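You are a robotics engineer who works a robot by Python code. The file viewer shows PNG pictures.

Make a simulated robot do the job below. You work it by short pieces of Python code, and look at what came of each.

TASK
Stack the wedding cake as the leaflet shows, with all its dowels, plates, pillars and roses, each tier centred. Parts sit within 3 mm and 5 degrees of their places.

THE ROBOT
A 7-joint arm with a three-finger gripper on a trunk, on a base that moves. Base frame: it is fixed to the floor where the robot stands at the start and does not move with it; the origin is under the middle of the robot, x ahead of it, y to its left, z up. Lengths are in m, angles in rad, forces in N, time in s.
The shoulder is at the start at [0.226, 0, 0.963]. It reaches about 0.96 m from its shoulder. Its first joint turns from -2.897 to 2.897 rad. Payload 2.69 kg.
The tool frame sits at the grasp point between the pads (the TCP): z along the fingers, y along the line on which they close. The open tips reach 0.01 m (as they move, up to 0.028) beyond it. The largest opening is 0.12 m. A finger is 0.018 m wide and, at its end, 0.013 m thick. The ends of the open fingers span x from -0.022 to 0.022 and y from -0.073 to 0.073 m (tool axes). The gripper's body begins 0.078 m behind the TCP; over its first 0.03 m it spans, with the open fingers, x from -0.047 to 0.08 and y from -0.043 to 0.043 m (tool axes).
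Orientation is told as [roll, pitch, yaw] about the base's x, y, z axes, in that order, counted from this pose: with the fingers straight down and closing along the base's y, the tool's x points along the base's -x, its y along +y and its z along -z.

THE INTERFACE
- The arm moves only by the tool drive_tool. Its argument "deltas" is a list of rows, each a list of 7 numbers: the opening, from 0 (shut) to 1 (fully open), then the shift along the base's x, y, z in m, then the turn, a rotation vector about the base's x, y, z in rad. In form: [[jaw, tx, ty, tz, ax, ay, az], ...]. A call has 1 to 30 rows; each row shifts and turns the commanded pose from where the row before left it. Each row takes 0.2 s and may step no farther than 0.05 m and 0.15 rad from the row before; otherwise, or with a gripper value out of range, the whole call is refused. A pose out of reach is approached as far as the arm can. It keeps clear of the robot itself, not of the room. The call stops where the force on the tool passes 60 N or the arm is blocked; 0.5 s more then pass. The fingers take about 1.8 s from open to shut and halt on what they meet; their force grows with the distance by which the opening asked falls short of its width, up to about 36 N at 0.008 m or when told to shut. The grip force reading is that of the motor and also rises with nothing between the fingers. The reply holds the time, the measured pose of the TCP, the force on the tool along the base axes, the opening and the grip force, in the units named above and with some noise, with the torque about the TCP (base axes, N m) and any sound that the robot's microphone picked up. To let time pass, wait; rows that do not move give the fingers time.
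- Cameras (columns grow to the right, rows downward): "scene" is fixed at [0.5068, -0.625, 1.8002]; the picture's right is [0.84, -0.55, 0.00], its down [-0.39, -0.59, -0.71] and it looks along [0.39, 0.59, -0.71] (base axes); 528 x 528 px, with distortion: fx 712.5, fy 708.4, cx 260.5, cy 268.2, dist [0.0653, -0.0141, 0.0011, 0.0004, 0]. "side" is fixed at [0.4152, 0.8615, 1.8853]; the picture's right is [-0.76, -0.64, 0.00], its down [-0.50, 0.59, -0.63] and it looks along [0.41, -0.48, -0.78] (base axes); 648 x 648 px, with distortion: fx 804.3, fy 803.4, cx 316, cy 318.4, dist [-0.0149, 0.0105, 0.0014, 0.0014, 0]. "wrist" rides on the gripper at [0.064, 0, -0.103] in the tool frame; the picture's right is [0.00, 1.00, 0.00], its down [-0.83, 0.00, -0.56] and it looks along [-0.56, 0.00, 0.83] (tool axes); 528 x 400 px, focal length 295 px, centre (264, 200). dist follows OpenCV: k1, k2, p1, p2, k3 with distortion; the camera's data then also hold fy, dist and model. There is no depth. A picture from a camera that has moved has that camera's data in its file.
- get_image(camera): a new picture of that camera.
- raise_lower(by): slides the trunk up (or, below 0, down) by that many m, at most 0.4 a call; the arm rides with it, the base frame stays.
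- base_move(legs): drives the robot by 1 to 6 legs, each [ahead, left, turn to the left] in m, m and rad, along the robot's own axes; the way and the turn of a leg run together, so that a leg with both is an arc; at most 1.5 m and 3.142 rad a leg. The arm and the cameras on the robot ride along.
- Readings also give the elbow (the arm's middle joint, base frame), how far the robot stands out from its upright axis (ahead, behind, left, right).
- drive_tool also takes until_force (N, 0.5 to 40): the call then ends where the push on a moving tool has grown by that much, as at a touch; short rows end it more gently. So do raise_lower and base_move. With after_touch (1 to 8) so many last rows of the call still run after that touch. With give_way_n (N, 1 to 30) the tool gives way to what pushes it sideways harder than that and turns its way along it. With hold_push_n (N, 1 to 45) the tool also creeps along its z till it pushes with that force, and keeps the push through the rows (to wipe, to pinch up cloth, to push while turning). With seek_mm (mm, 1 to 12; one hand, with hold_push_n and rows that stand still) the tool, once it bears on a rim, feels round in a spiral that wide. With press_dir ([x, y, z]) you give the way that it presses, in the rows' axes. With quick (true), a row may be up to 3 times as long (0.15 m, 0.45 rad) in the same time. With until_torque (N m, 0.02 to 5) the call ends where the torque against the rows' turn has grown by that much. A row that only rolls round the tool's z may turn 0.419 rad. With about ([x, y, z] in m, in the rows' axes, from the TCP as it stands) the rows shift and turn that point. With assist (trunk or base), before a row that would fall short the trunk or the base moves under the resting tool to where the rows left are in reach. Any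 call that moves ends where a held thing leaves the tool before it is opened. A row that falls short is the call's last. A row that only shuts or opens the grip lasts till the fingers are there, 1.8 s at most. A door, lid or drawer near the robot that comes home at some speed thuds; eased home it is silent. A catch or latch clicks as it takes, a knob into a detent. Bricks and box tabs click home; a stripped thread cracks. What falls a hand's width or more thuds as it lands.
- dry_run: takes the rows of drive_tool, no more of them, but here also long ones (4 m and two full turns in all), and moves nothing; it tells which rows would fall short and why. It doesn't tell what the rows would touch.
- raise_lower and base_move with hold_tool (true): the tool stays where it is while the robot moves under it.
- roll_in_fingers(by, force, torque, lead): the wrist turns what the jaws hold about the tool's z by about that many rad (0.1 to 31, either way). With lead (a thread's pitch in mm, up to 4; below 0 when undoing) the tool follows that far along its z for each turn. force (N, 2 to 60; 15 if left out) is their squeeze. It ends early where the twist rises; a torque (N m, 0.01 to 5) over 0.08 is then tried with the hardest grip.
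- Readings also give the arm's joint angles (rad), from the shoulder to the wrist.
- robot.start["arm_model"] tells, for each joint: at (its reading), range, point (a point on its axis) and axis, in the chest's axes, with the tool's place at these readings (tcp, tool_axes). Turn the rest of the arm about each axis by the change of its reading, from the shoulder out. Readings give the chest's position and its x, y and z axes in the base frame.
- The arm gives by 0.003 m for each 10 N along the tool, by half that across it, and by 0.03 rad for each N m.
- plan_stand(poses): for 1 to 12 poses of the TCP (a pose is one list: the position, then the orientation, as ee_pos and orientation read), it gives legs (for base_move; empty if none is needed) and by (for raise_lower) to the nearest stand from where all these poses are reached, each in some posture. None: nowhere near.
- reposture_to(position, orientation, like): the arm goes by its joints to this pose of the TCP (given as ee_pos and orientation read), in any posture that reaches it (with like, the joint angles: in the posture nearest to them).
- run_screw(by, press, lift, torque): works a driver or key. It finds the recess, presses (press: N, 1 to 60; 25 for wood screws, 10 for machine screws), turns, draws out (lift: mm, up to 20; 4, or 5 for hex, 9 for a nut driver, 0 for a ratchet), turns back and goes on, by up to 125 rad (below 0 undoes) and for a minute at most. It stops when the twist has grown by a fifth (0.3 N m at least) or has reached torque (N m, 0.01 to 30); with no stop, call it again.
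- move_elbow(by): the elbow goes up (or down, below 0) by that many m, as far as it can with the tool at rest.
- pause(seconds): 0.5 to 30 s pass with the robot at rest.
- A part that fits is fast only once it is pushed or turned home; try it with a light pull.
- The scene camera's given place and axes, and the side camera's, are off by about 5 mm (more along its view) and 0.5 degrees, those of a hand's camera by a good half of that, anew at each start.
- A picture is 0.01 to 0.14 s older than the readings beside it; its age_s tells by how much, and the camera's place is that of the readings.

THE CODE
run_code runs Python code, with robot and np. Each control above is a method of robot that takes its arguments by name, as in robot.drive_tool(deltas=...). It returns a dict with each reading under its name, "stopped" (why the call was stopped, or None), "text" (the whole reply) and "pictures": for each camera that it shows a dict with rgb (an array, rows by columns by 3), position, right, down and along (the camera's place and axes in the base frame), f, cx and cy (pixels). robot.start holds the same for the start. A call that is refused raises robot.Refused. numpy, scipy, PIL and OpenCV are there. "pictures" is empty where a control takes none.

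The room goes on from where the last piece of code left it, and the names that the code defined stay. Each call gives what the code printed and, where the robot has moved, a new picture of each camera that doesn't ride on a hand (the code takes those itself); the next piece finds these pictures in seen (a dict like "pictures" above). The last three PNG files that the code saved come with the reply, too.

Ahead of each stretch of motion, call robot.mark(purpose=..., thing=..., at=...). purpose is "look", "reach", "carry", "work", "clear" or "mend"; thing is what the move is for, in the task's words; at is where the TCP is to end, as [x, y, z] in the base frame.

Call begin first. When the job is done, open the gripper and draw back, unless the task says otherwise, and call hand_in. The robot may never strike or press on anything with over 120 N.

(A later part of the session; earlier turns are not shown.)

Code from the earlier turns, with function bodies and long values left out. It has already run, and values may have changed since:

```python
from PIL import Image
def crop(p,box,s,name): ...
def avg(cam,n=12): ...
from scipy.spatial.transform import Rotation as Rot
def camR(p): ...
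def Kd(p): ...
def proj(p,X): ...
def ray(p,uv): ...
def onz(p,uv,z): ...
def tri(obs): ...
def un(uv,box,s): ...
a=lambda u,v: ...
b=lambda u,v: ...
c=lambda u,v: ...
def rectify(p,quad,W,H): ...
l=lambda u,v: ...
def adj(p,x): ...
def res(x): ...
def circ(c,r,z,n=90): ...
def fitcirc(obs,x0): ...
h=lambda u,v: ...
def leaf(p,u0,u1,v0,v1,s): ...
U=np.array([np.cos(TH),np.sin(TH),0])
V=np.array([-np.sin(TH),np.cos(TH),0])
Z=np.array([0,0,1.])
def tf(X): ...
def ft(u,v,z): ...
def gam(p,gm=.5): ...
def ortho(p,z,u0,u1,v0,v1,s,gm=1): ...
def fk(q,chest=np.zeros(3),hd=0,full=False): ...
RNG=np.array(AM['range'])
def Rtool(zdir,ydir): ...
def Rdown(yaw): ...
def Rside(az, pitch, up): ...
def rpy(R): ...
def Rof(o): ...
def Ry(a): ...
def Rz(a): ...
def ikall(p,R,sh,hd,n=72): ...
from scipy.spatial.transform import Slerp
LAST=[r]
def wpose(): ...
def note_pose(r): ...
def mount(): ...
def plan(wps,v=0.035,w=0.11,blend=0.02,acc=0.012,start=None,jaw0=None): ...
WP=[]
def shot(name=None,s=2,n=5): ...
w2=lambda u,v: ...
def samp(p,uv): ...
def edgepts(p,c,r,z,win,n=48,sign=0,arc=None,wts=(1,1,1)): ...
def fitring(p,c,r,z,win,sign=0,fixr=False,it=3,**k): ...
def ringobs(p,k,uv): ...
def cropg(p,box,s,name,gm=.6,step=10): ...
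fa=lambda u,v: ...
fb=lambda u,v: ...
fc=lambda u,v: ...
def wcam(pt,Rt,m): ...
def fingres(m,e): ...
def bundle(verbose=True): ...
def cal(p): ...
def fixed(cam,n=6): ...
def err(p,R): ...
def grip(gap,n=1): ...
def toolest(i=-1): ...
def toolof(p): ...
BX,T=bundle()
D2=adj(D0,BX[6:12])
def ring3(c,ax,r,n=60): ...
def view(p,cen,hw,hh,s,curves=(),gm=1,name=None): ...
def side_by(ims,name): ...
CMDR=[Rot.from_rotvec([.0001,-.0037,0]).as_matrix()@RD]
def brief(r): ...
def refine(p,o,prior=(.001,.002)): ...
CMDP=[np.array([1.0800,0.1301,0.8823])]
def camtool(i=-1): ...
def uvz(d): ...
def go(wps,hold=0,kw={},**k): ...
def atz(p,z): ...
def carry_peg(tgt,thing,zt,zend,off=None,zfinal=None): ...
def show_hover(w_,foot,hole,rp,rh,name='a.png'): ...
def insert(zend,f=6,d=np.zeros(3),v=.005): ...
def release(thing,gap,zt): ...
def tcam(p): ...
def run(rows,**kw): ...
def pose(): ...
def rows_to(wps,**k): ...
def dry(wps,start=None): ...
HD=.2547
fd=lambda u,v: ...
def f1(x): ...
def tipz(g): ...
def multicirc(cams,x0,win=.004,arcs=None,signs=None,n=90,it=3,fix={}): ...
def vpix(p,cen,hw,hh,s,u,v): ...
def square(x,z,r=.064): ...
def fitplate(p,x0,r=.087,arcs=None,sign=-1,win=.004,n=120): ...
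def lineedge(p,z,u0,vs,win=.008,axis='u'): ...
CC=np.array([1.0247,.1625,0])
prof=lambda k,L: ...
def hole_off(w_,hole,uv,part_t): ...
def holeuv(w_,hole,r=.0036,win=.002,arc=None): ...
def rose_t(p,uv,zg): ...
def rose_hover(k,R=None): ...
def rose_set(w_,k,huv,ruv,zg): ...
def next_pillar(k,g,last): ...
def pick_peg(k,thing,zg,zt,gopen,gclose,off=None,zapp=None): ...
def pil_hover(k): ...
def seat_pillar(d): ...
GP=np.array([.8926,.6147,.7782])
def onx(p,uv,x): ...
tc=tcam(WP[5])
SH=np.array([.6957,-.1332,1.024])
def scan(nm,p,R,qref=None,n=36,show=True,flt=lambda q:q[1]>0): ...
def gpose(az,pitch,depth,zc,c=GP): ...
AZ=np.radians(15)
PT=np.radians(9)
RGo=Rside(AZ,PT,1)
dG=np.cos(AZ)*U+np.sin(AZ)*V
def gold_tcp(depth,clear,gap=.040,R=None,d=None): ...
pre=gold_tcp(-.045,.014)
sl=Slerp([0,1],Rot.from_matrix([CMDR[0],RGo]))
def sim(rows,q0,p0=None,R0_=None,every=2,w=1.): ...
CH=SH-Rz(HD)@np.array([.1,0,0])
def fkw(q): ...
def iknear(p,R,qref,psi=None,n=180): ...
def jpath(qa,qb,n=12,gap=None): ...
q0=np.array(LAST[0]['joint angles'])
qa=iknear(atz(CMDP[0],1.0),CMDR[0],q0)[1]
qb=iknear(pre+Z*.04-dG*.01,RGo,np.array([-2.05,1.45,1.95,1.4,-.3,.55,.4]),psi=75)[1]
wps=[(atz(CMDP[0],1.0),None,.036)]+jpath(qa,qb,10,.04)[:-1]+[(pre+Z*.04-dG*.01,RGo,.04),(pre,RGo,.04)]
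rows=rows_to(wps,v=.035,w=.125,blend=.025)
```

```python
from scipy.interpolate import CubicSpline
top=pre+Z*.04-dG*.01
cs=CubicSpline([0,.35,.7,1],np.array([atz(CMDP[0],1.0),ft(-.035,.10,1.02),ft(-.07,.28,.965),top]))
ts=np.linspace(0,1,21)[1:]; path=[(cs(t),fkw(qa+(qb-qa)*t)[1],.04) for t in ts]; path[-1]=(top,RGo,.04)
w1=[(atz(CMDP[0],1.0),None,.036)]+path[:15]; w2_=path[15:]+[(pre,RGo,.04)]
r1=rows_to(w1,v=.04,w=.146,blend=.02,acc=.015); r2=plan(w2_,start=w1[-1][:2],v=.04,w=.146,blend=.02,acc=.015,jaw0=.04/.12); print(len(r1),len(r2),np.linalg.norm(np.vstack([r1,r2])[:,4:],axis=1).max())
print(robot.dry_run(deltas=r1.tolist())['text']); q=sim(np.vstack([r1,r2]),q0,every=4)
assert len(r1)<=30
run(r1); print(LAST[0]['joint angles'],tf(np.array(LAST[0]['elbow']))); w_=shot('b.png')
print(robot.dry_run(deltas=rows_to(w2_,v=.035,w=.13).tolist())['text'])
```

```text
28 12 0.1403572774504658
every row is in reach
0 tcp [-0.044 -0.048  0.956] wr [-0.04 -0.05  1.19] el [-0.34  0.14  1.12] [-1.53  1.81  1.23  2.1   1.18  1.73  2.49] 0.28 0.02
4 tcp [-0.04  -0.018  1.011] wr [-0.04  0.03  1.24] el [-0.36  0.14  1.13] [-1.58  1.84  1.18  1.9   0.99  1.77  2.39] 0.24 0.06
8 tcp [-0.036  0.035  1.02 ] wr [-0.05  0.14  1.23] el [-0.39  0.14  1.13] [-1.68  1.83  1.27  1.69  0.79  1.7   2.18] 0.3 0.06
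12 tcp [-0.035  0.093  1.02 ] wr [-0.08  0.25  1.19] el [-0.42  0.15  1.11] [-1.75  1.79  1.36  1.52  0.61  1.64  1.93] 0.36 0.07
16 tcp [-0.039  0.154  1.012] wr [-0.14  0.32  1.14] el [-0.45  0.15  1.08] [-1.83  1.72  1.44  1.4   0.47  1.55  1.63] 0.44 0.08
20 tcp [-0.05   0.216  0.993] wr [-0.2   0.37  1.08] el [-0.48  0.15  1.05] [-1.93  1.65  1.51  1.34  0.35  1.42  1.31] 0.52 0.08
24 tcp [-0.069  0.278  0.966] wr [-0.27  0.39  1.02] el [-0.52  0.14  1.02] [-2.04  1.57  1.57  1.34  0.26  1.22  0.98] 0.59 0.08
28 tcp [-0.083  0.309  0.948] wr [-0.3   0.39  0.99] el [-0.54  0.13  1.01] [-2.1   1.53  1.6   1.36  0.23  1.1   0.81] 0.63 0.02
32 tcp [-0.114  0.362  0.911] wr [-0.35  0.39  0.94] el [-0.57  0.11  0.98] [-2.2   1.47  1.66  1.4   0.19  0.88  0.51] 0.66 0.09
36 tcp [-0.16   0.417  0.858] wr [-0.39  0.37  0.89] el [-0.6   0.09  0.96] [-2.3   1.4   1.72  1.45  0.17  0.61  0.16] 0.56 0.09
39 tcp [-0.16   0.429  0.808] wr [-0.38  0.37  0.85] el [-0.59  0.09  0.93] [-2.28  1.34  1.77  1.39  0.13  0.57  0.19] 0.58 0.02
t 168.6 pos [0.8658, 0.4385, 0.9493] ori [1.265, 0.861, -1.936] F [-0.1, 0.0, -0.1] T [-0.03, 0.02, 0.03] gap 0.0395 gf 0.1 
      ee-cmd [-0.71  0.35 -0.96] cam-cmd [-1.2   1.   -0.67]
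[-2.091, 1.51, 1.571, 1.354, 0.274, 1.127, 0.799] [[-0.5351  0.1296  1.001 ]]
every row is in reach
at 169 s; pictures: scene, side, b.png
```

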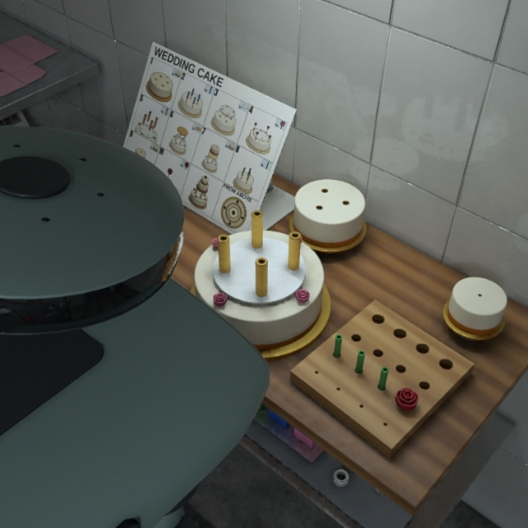

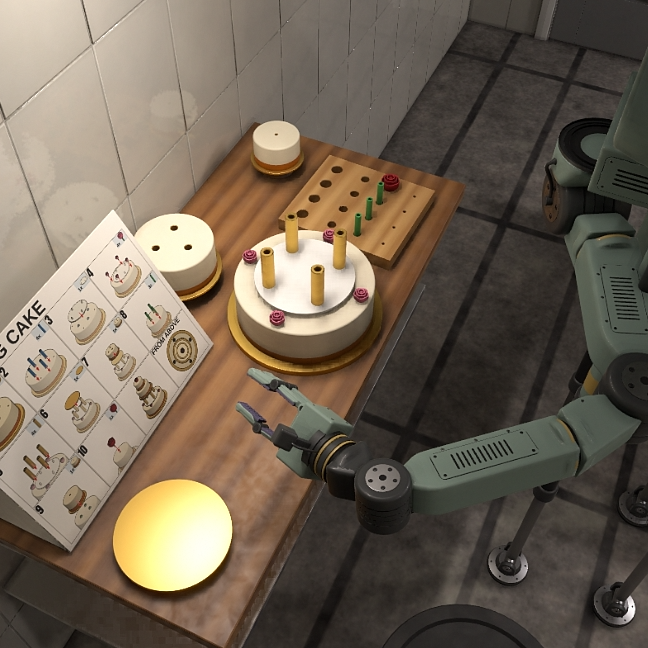

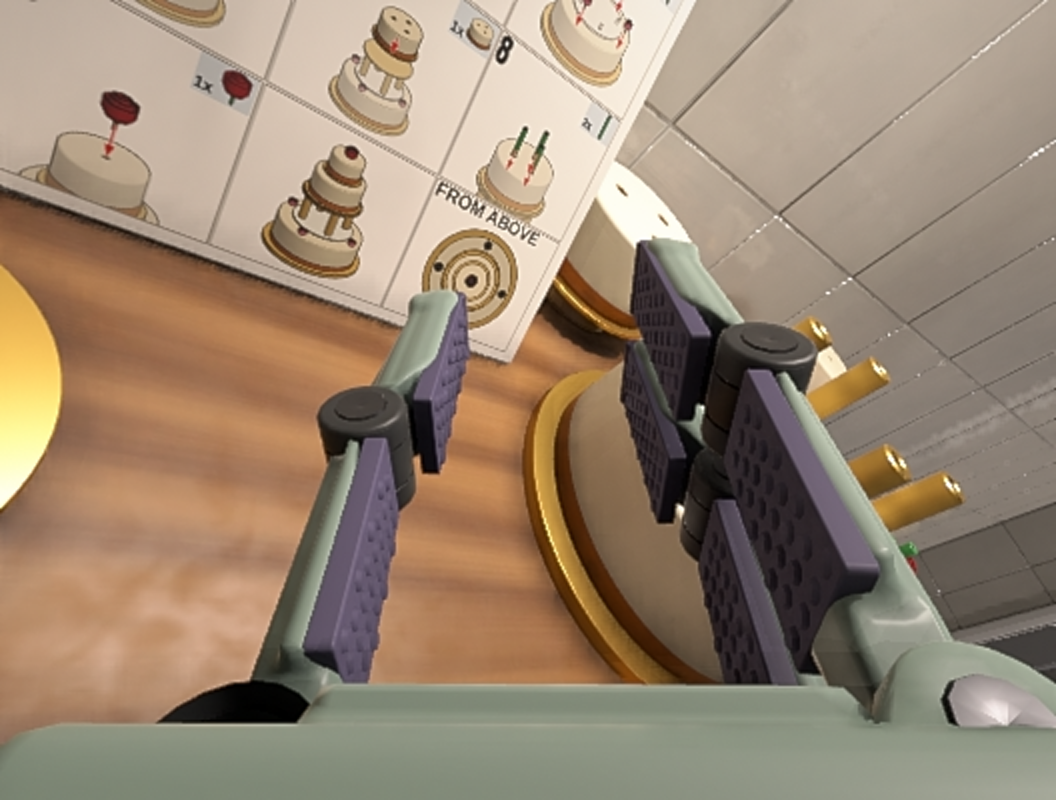

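```python
SP=fixed('scene',14); DP=fixed('side',14)
PTOP={}
for k in 'ABCD':
    x,e=multicirc([SP,DP],np.r_[T['g'+k][:2],.0052,.9398],win=.0028,signs=[1,1],n=32); PTOP[k]=np.r_[x[:2],x[3]]; print(k,x,e,uvz(PTOP[k]-atz(T['g'+k],.9398)))
side_by([view(p,atz(T['g'+k],.94),10,10,11,[ring3(atz(T['g'+k],.9398),Z,.0052,16)]) for k in 'ABCD' for p in (SP,DP)],'c.png')
go(w2_,v=.035,w=.13,hold=1); print(LAST[0]['joint angles'],tf(np.array(LAST[0]['elbow']))); wp=shot(n=10)
def upright(p,s=2.5,gm=.7,curves=(),name='a.png',k=1,box=None):
    box=box or (0,0,528,400); im=view(p,((box[0]+box[2])/2,(box[1]+box[3])/2),(box[2]-box[0])//2,(box[3]-box[1])//2,s,curves,gm); Image.fromarray(np.rot90(im,k)).save(name); return im
upright(cal(wp),curves=[circ(GP,.087,.778,160),circ(GP,.087,.7715,160)]+[ring3(q,Z,.0042,12) for q in square(np.r_[GP[:2],0],.7572)])
```

```text
A [1.081  0.1306 0.0053 0.9413] 0.00024434602394892086 [ 0.58 -0.25  1.5 ]
B [0.9933 0.1073 0.0052 0.9417] 0.00020649382432845606 [0.28 0.24 1.87]
C [0.9692 0.1938 0.0054 0.9419] 0.00023119562879267376 [-0.3  -0.43  2.11]
D [1.0568 0.218  0.0052 0.9416] 0.0002037587185315195 [ 0.06 -0.01  1.75]
t 172.7 pos [0.7592, 0.5383, 0.8071] ori [1.419, -0.002, -1.046] F [0.2, -0.1, -0.1] T [0.01, -0.04, -0.01] gap 0.0395 gf 0.0 
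      ee-cmd [ 0.89  0.79 -1.12] cam-cmd [ 0.17  2.33 -2.27]
[-2.061, 0.705, 0.803, 1.379, 1.429, 1.051, -0.45] [[-0.4913  0.0305  0.7663]]
at 173 s; pictures: scene, side, c.png, a.png
```

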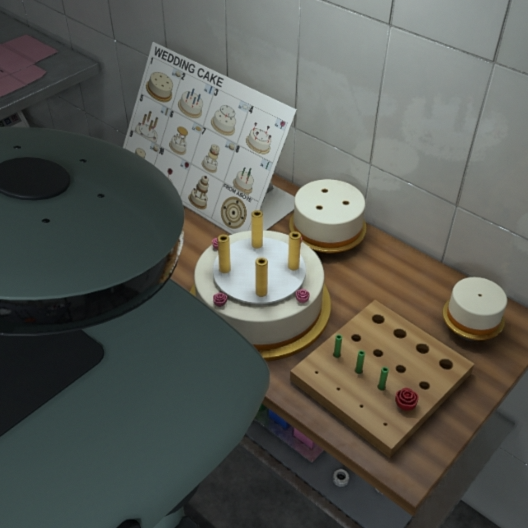

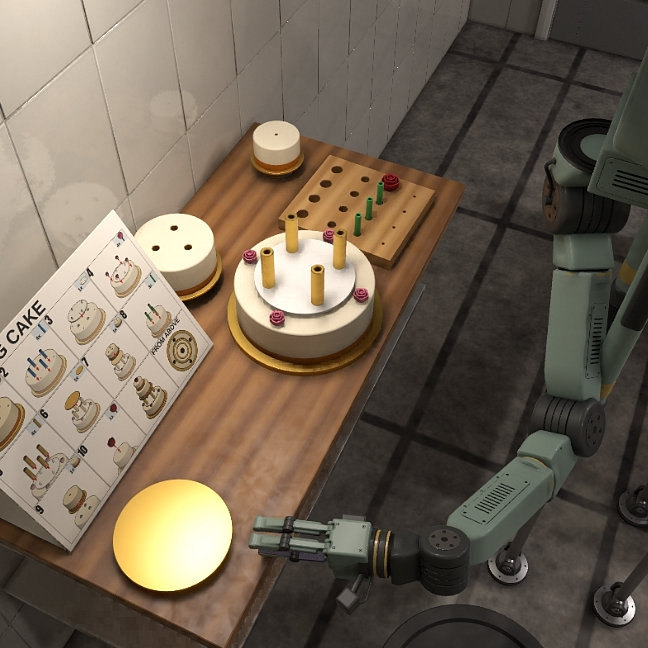

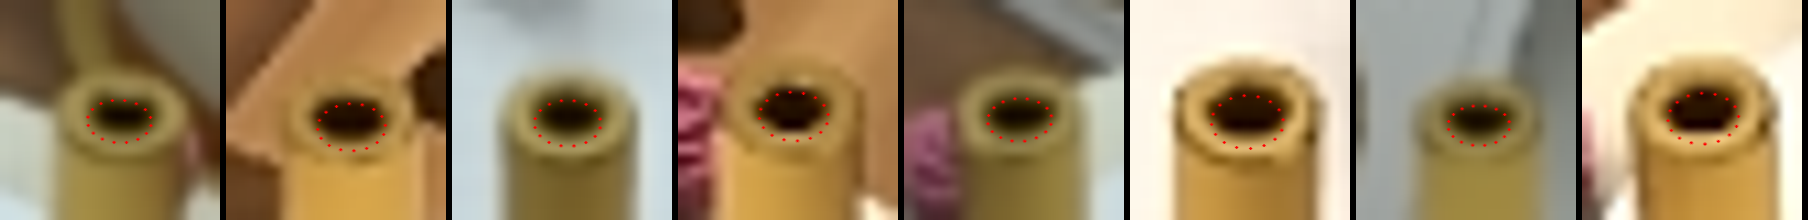

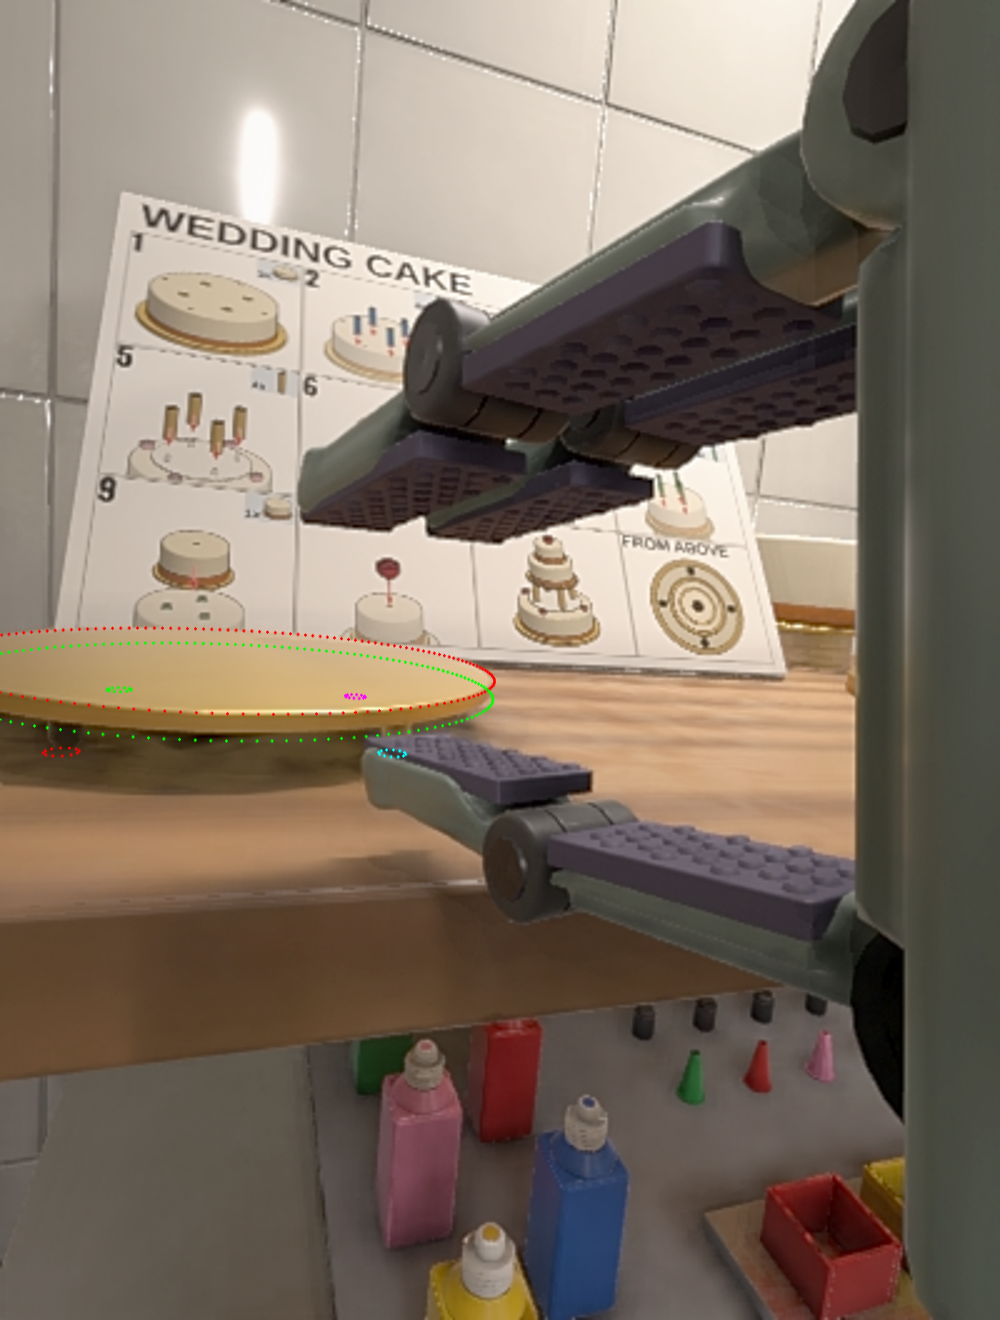

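```python
cp=cal(wp)
cv=[circ(GP,.087,.778,160),circ(GP,.087,.7715,160)]+[ring3(q,Z,.0042,12) for q in square(np.r_[GP[:2],0],.7572)]
im1=view(cp,(245,105),45,105,8,cv,gm=.45); im2=view(cp,(245,105),45,105,8,(),gm=.45)
Image.fromarray(np.vstack([np.rot90(im1),np.rot90(im2)])).save('a.png')
# riser of the middle tier from the previous picture
view(cal(WP[-2]),(300,140),50,50,10,gm=.5,name='b.png')
```

```text
b.png box (250, 90, 350, 190) s 10
at 173 s; pictures: a.png, b.png
```

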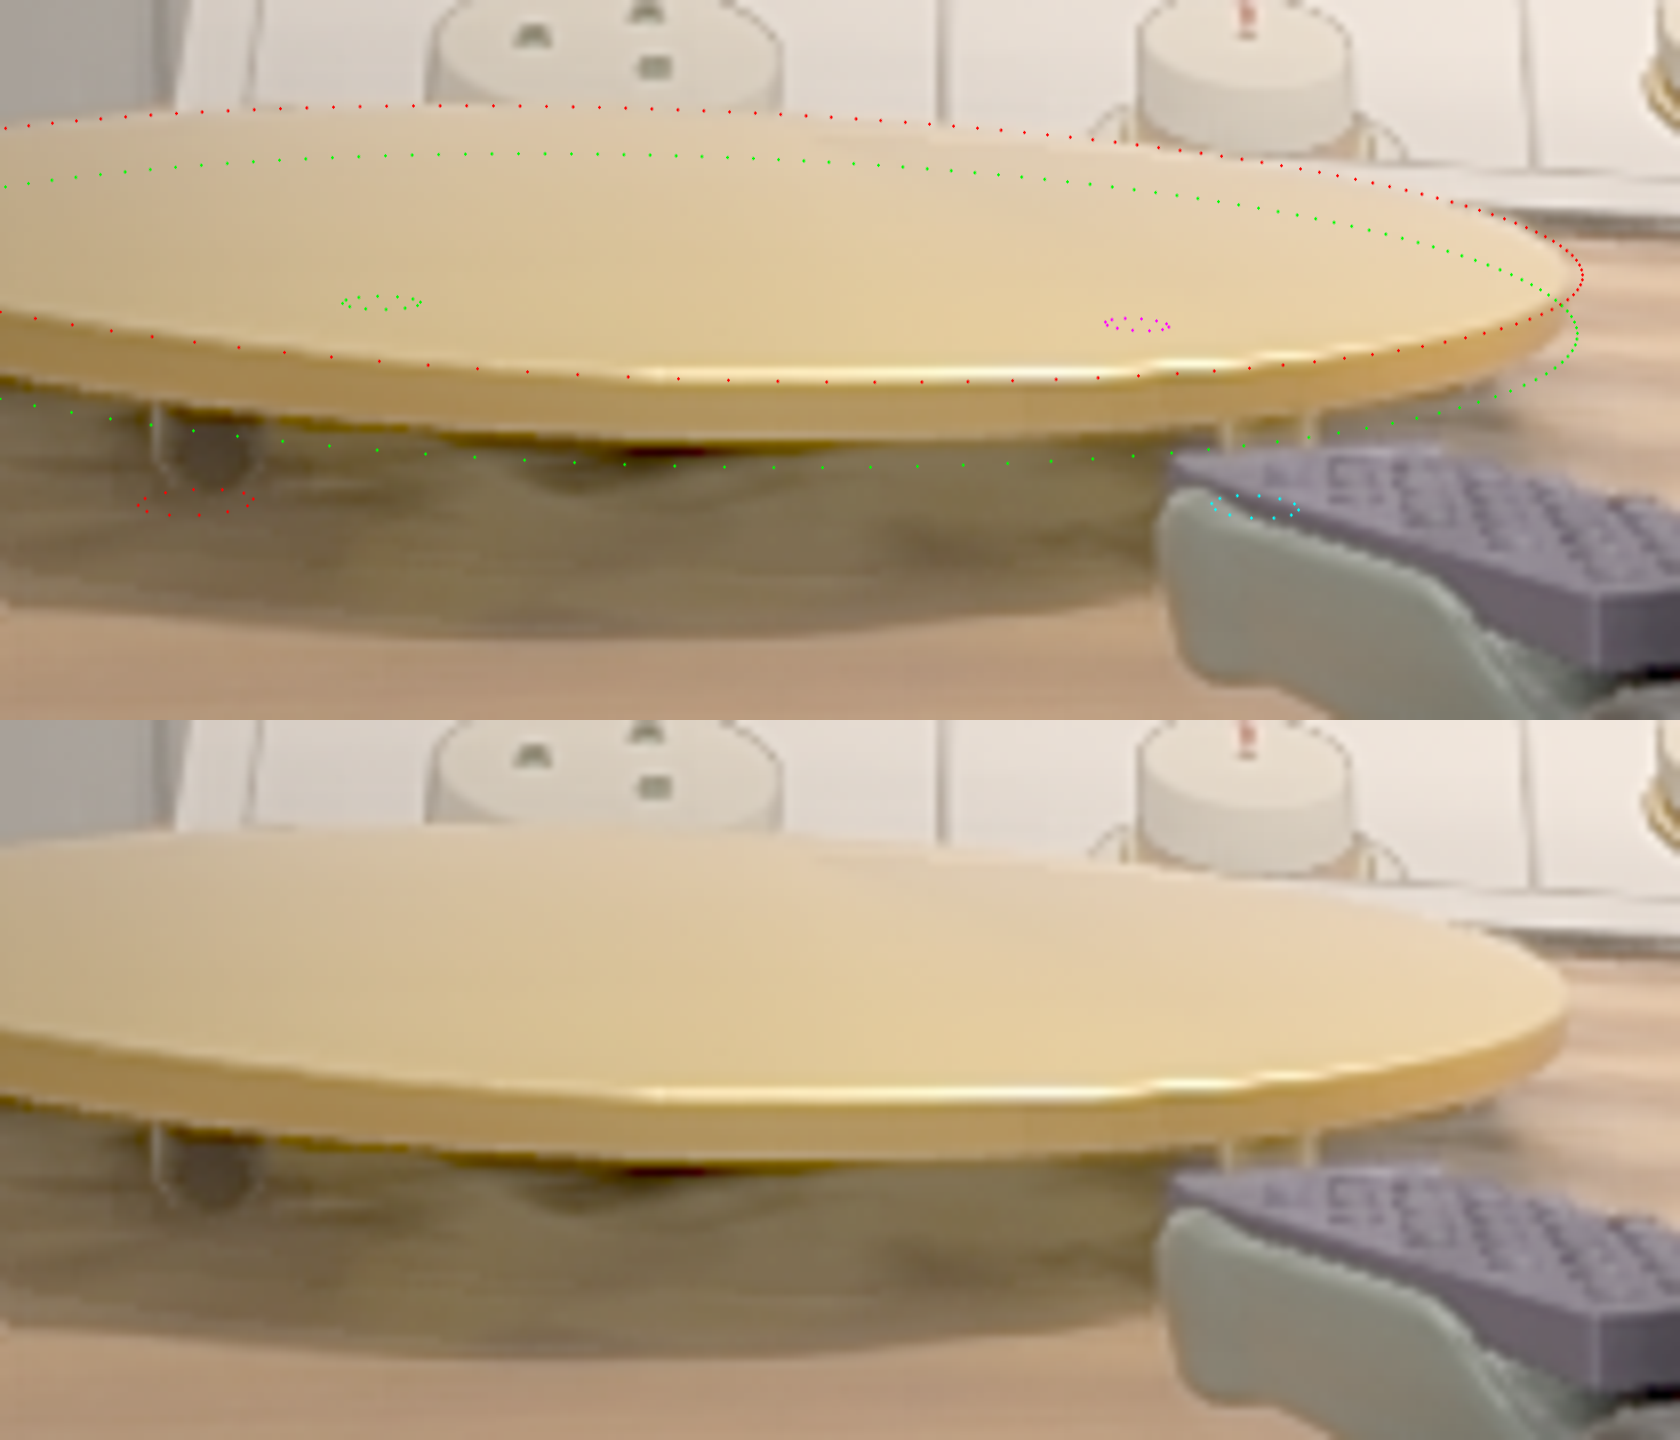

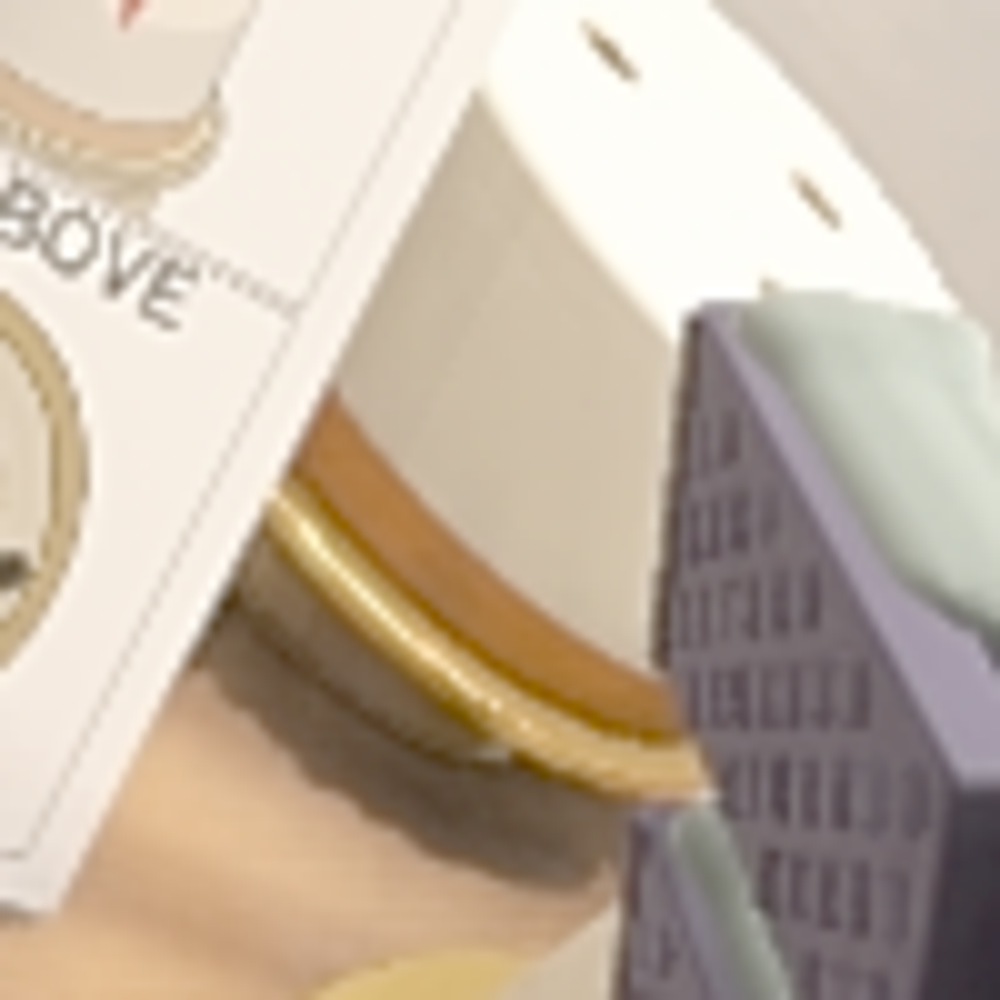

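```python
def gold_at(depth,z): return atz(gold_tcp(depth,0),z)
go([(gold_at(-.022,.7975),RGo,.04),(gold_at(-.006,.7958),RGo,.04)],v=.005,acc=.005,blend=.008,hold=1,kw=dict(until_force=3)); wp2=shot(n=10)
def gold_view(w_,name='a.png',c=GP,extra=()):
    cp=cal(w_); p,R=w_['tool']
    cv=[circ(c,.087,.778,160),circ(c,.087,.773,160),np.array([p+R@np.array([x,-w_['gap']/2,.0285]) for x in np.linspace(-.009,.009,7)])]+list(extra)
    im1=view(cp,(255,120),60,120,7,cv,gm=.45); Image.fromarray(np.rot90(im1)).save(name)
gold_view(wp2); print(pose()[0],tf(np.array(LAST[0]['elbow'])))
```

```text
t 174.8 pos [0.7936, 0.5563, 0.7971] ori [1.42, 0.0, -1.048] F [-0.3, 0.4, 0.4] T [-0.02, -0.01, -0.02] gap 0.0395 gf 0.1 
      ee-cmd [ 1.1  -0.82  1.3 ] cam-cmd [ 0.05 -0.07  0.8 ]
[0.793  0.5565 0.7967] [[-0.4693  0.0453  0.7693]]
at 175 s; pictures: scene, side, a.png
```

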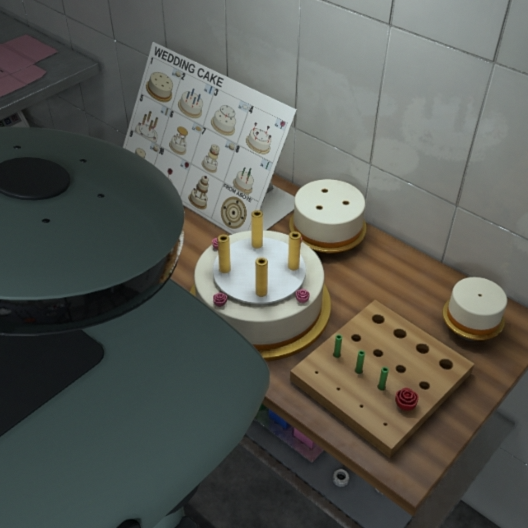

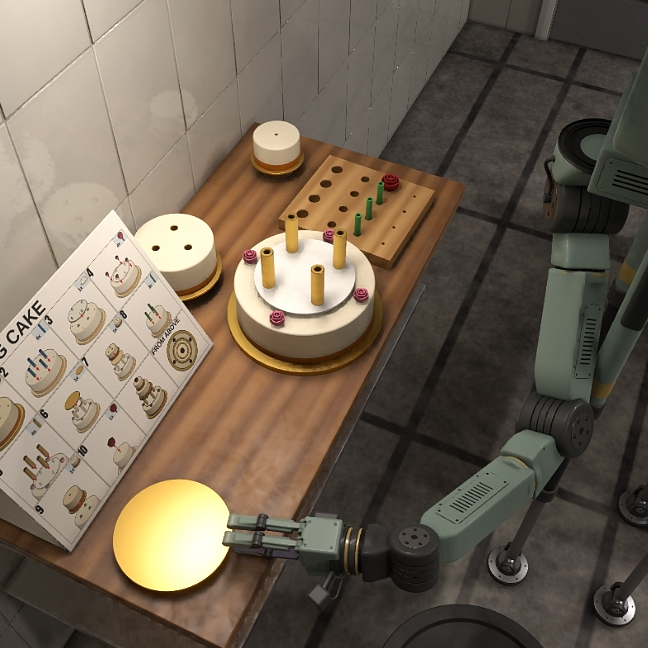

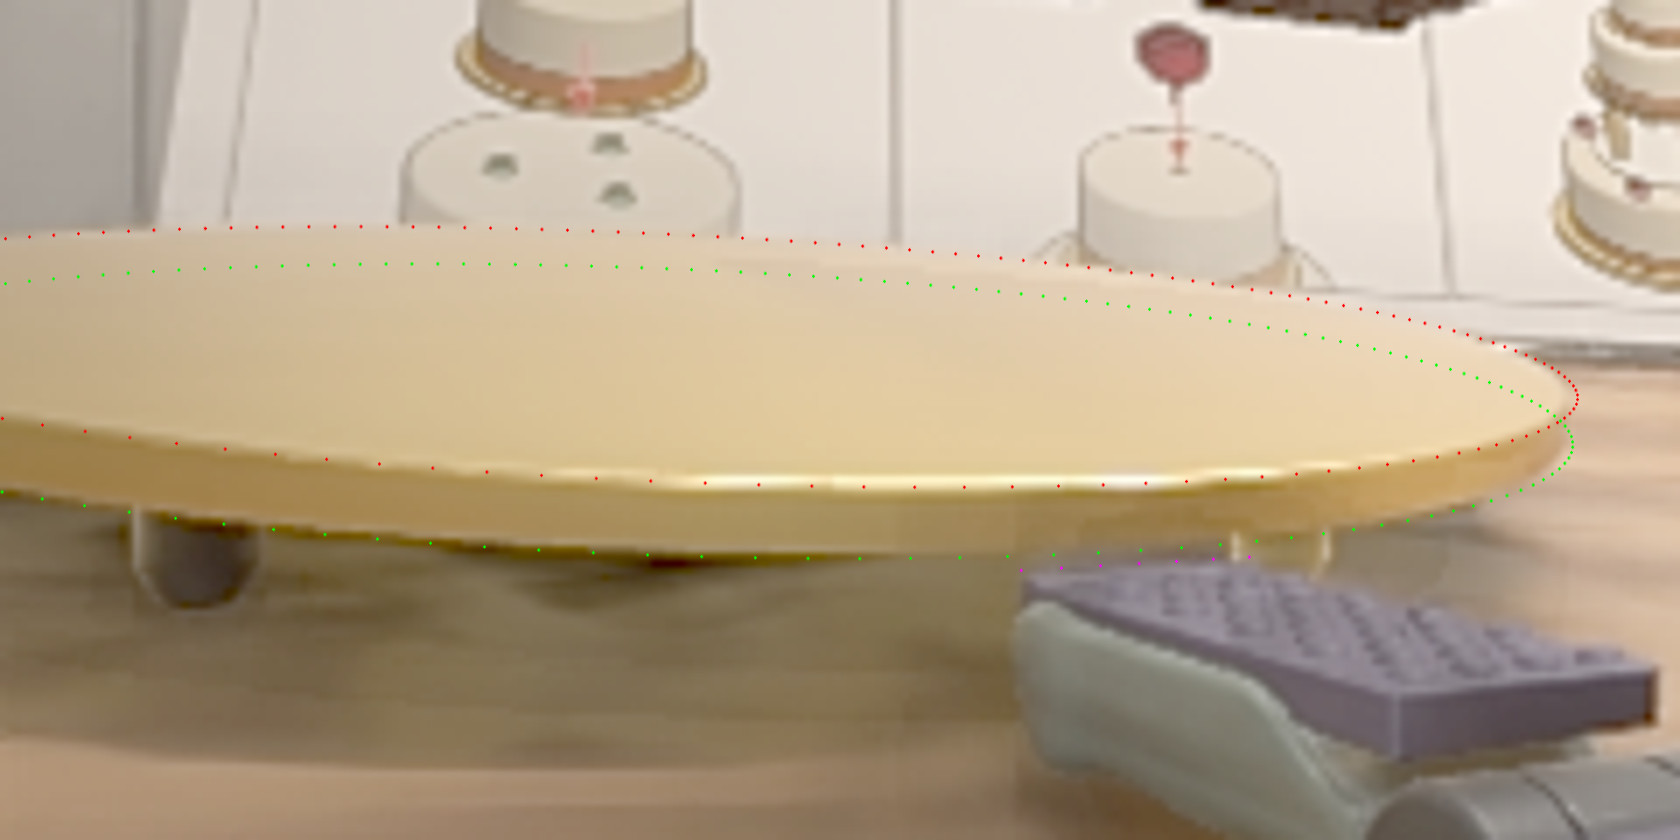

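```python
p=CMDP[0]
go([(p-Z*.0013+dG*.001,None,None),(atz(gold_at(.017,0),p[2]-.0013),None,None)],v=.004,acc=.004,blend=0,hold=1,kw=dict(until_force=4)); wp3=shot(n=10)
gold_view(wp3); print(pose()[0]); d_=fixed('side'); print(multicirc([d_],[GP[0],GP[1],.0865,.778],fix={3:.778}),multicirc([D2],[GP[0],GP[1],.0865,.778],fix={3:.778}))
```

```text
t 176.7 pos [0.8108, 0.567, 0.7965] ori [1.417, 0.0, -1.046] F [-1.8, -0.4, 3.0] T [-0.04, 0.03, 0.01] gap 0.0396 gf 0.1 
      ee-cmd [-1.73 -0.89  1.28] cam-cmd [-3.57 -0.33  0.63]
[0.8104 0.5672 0.7961]
(array([0.8938, 0.6153, 0.0865, 0.778 ]), np.float64(0.00011815499807654728)) (array([0.8927, 0.6146, 0.0865, 0.778 ]), np.float64(0.0001070115979620867))
at 177 s; pictures: scene, side, a.png
```

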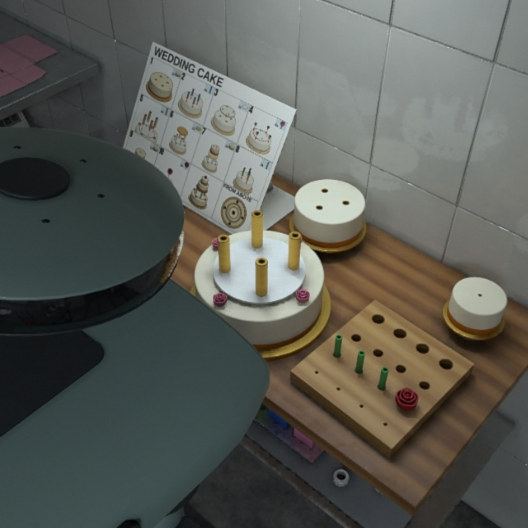

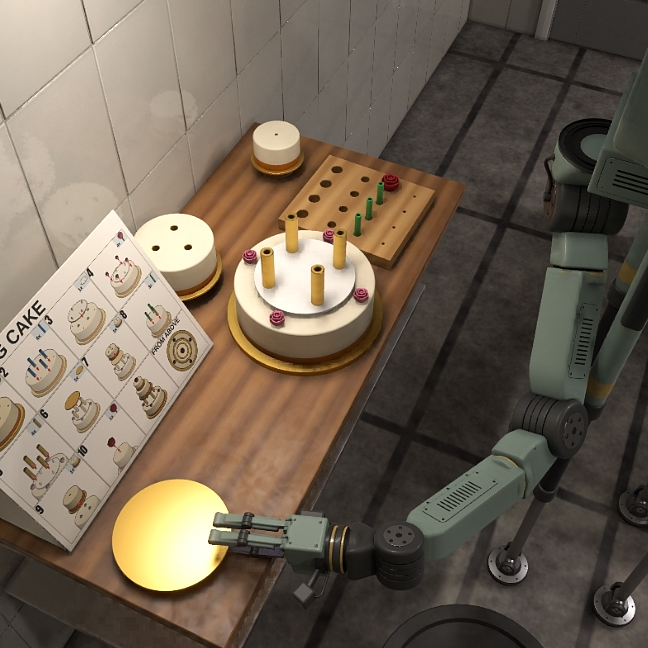

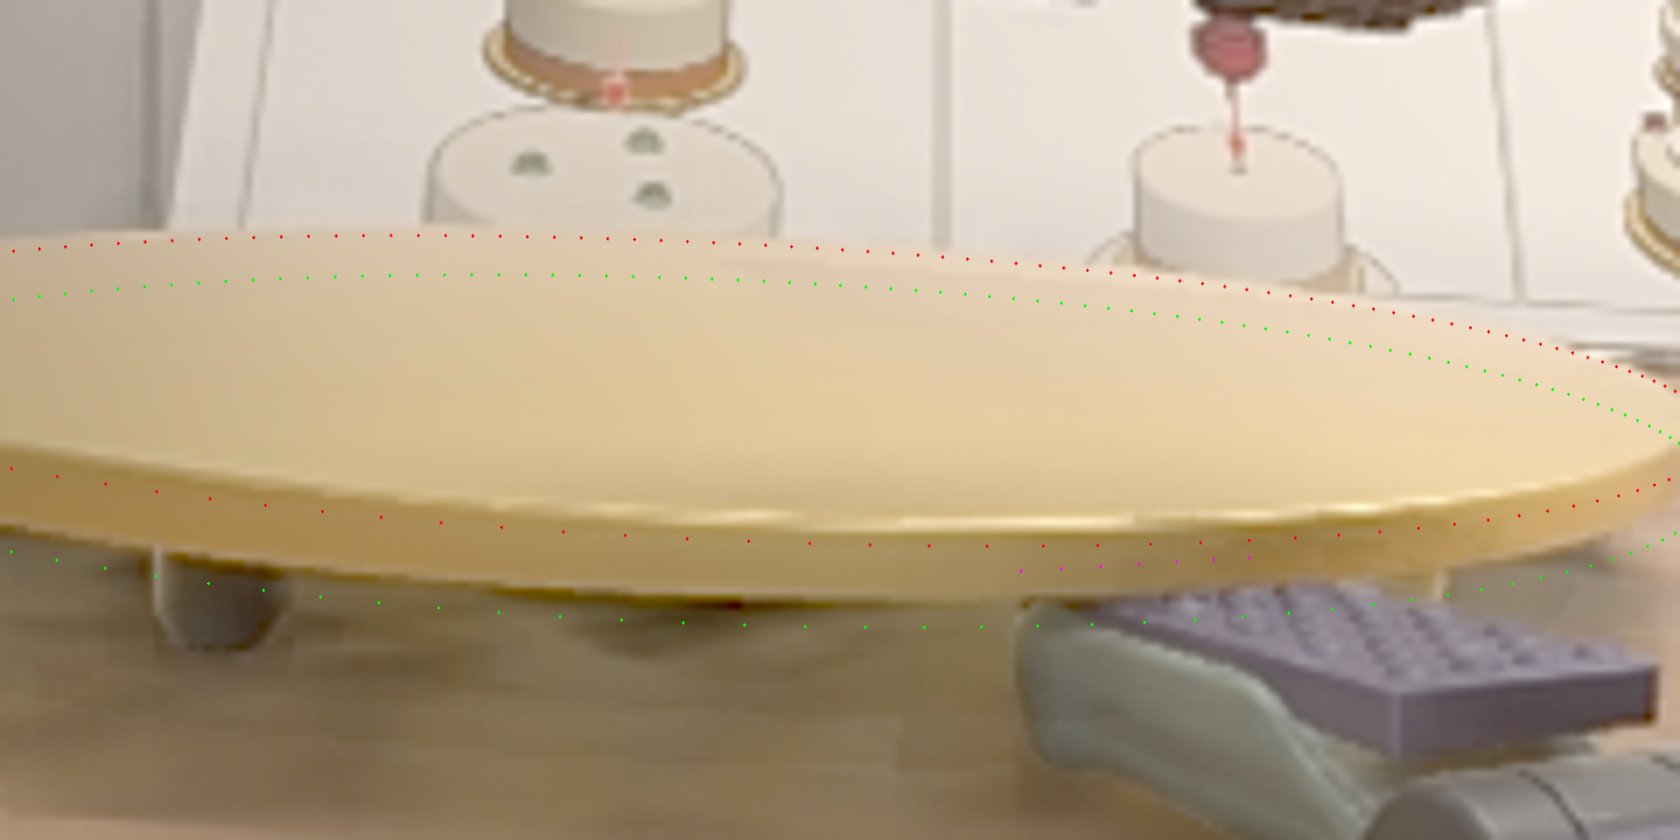

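```python
rows=[[g/.12,0,0,.0006,0,0,0] for g in (.033,.026,.019,.012,.006)]+[[0,0,0,0,0,0,0]]*2
run(rows); wg1=shot(n=8)
im=view(tcam(wg1),(270,150),60,150,5.5,gm=.5); Image.fromarray(np.rot90(im)).save('a.png')
```

```text
t 179.7 pos [0.812, 0.5681, 0.7967] ori [1.416, 0.002, -1.047] F [0.0, 0.3, 0.2] T [0.05, -0.04, -0.05] gap 0.0053 gf 34.1 
   > mean force: [0.15, 0.18, -0.4]
      ee-cmd [ 1.32  0.3  -2.18] cam-cmd [ 0.43  0.39 -1.52]
at 180 s; pictures: scene, side, a.png
```

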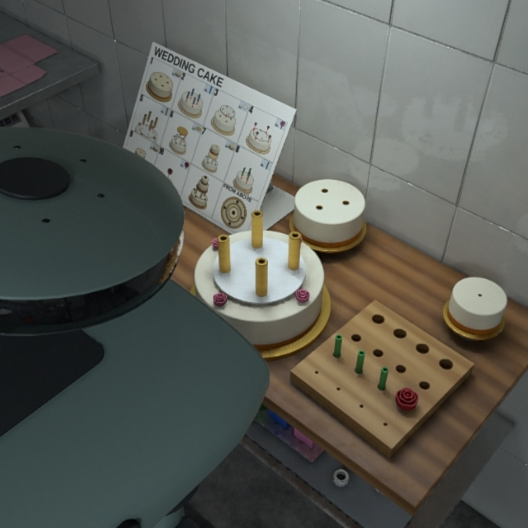

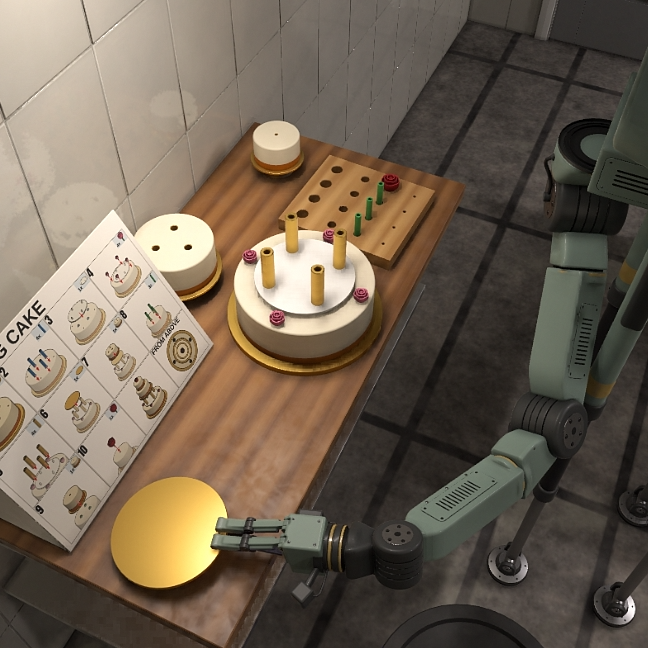

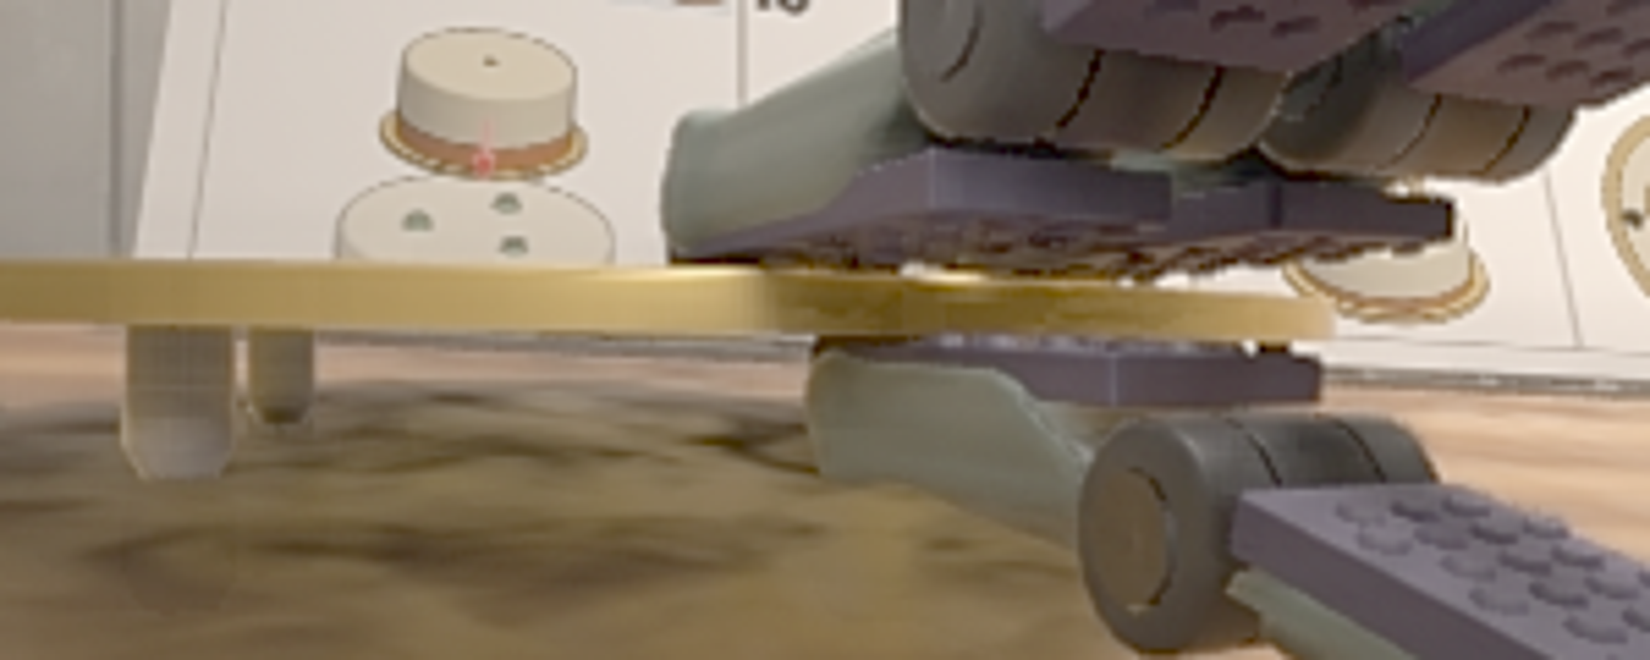

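```python
GT=np.array([0,0,.099])
def gold_pose(c,az,pitch=0):
    R=Rside(az,pitch,1); return c-R@GT,R
AZP=AZ-np.pi/2
robot.mark(purpose='carry',thing='gold plate',at=gold_pose(atz(CC,.9435),AZP)[0].tolist())
p0=CMDP[0]; c0=p0+CMDR[0]@GT; print(tf(c0))
wps=[(p0+Z*.02,None,None)]
for c,az,pt in [(ft(-.015,.45,.88),AZ-.05,.05),(ft(-.02,.37,.97),AZ-.35,0),(ft(-.015,.22,.99),AZ-.9,0)]:
    wps.append(gold_pose(c,az,pt)+(None,))
rows=rows_to(wps,v=.028,w=.1,blend=.03,acc=.007); print(len(rows),robot.dry_run(deltas=rows.tolist())['text'])
run(np.vstack([rows,np.zeros(7)])); print(LAST[0]['joint angles'],tf(np.array(LAST[0]['elbow'])))
wg2=shot(n=8); im=view(tcam(wg2),(270,150),60,150,5.5,gm=.6); Image.fromarray(np.rot90(im)).save('a.png')
```

```text
[[-0.0066  0.4705  0.7821]]
17 every row is in reach
t 183.4 pos [0.861, 0.4081, 0.9907] ori [1.572, -0.001, -1.943] F [-1.1, -0.2, -1.3] T [0.04, 0.09, 0.01] gap 0.0053 gf 34.5 
      ee-cmd [ 0.05 -0.96  0.7 ] cam-cmd [-0.17  0.24 -0.45]
[-1.778, 1.023, 0.695, 1.218, 0.873, 1.663, -0.456] [[-0.434   0.1135  0.8588]]
at 183 s; pictures: scene, side, a.png
```

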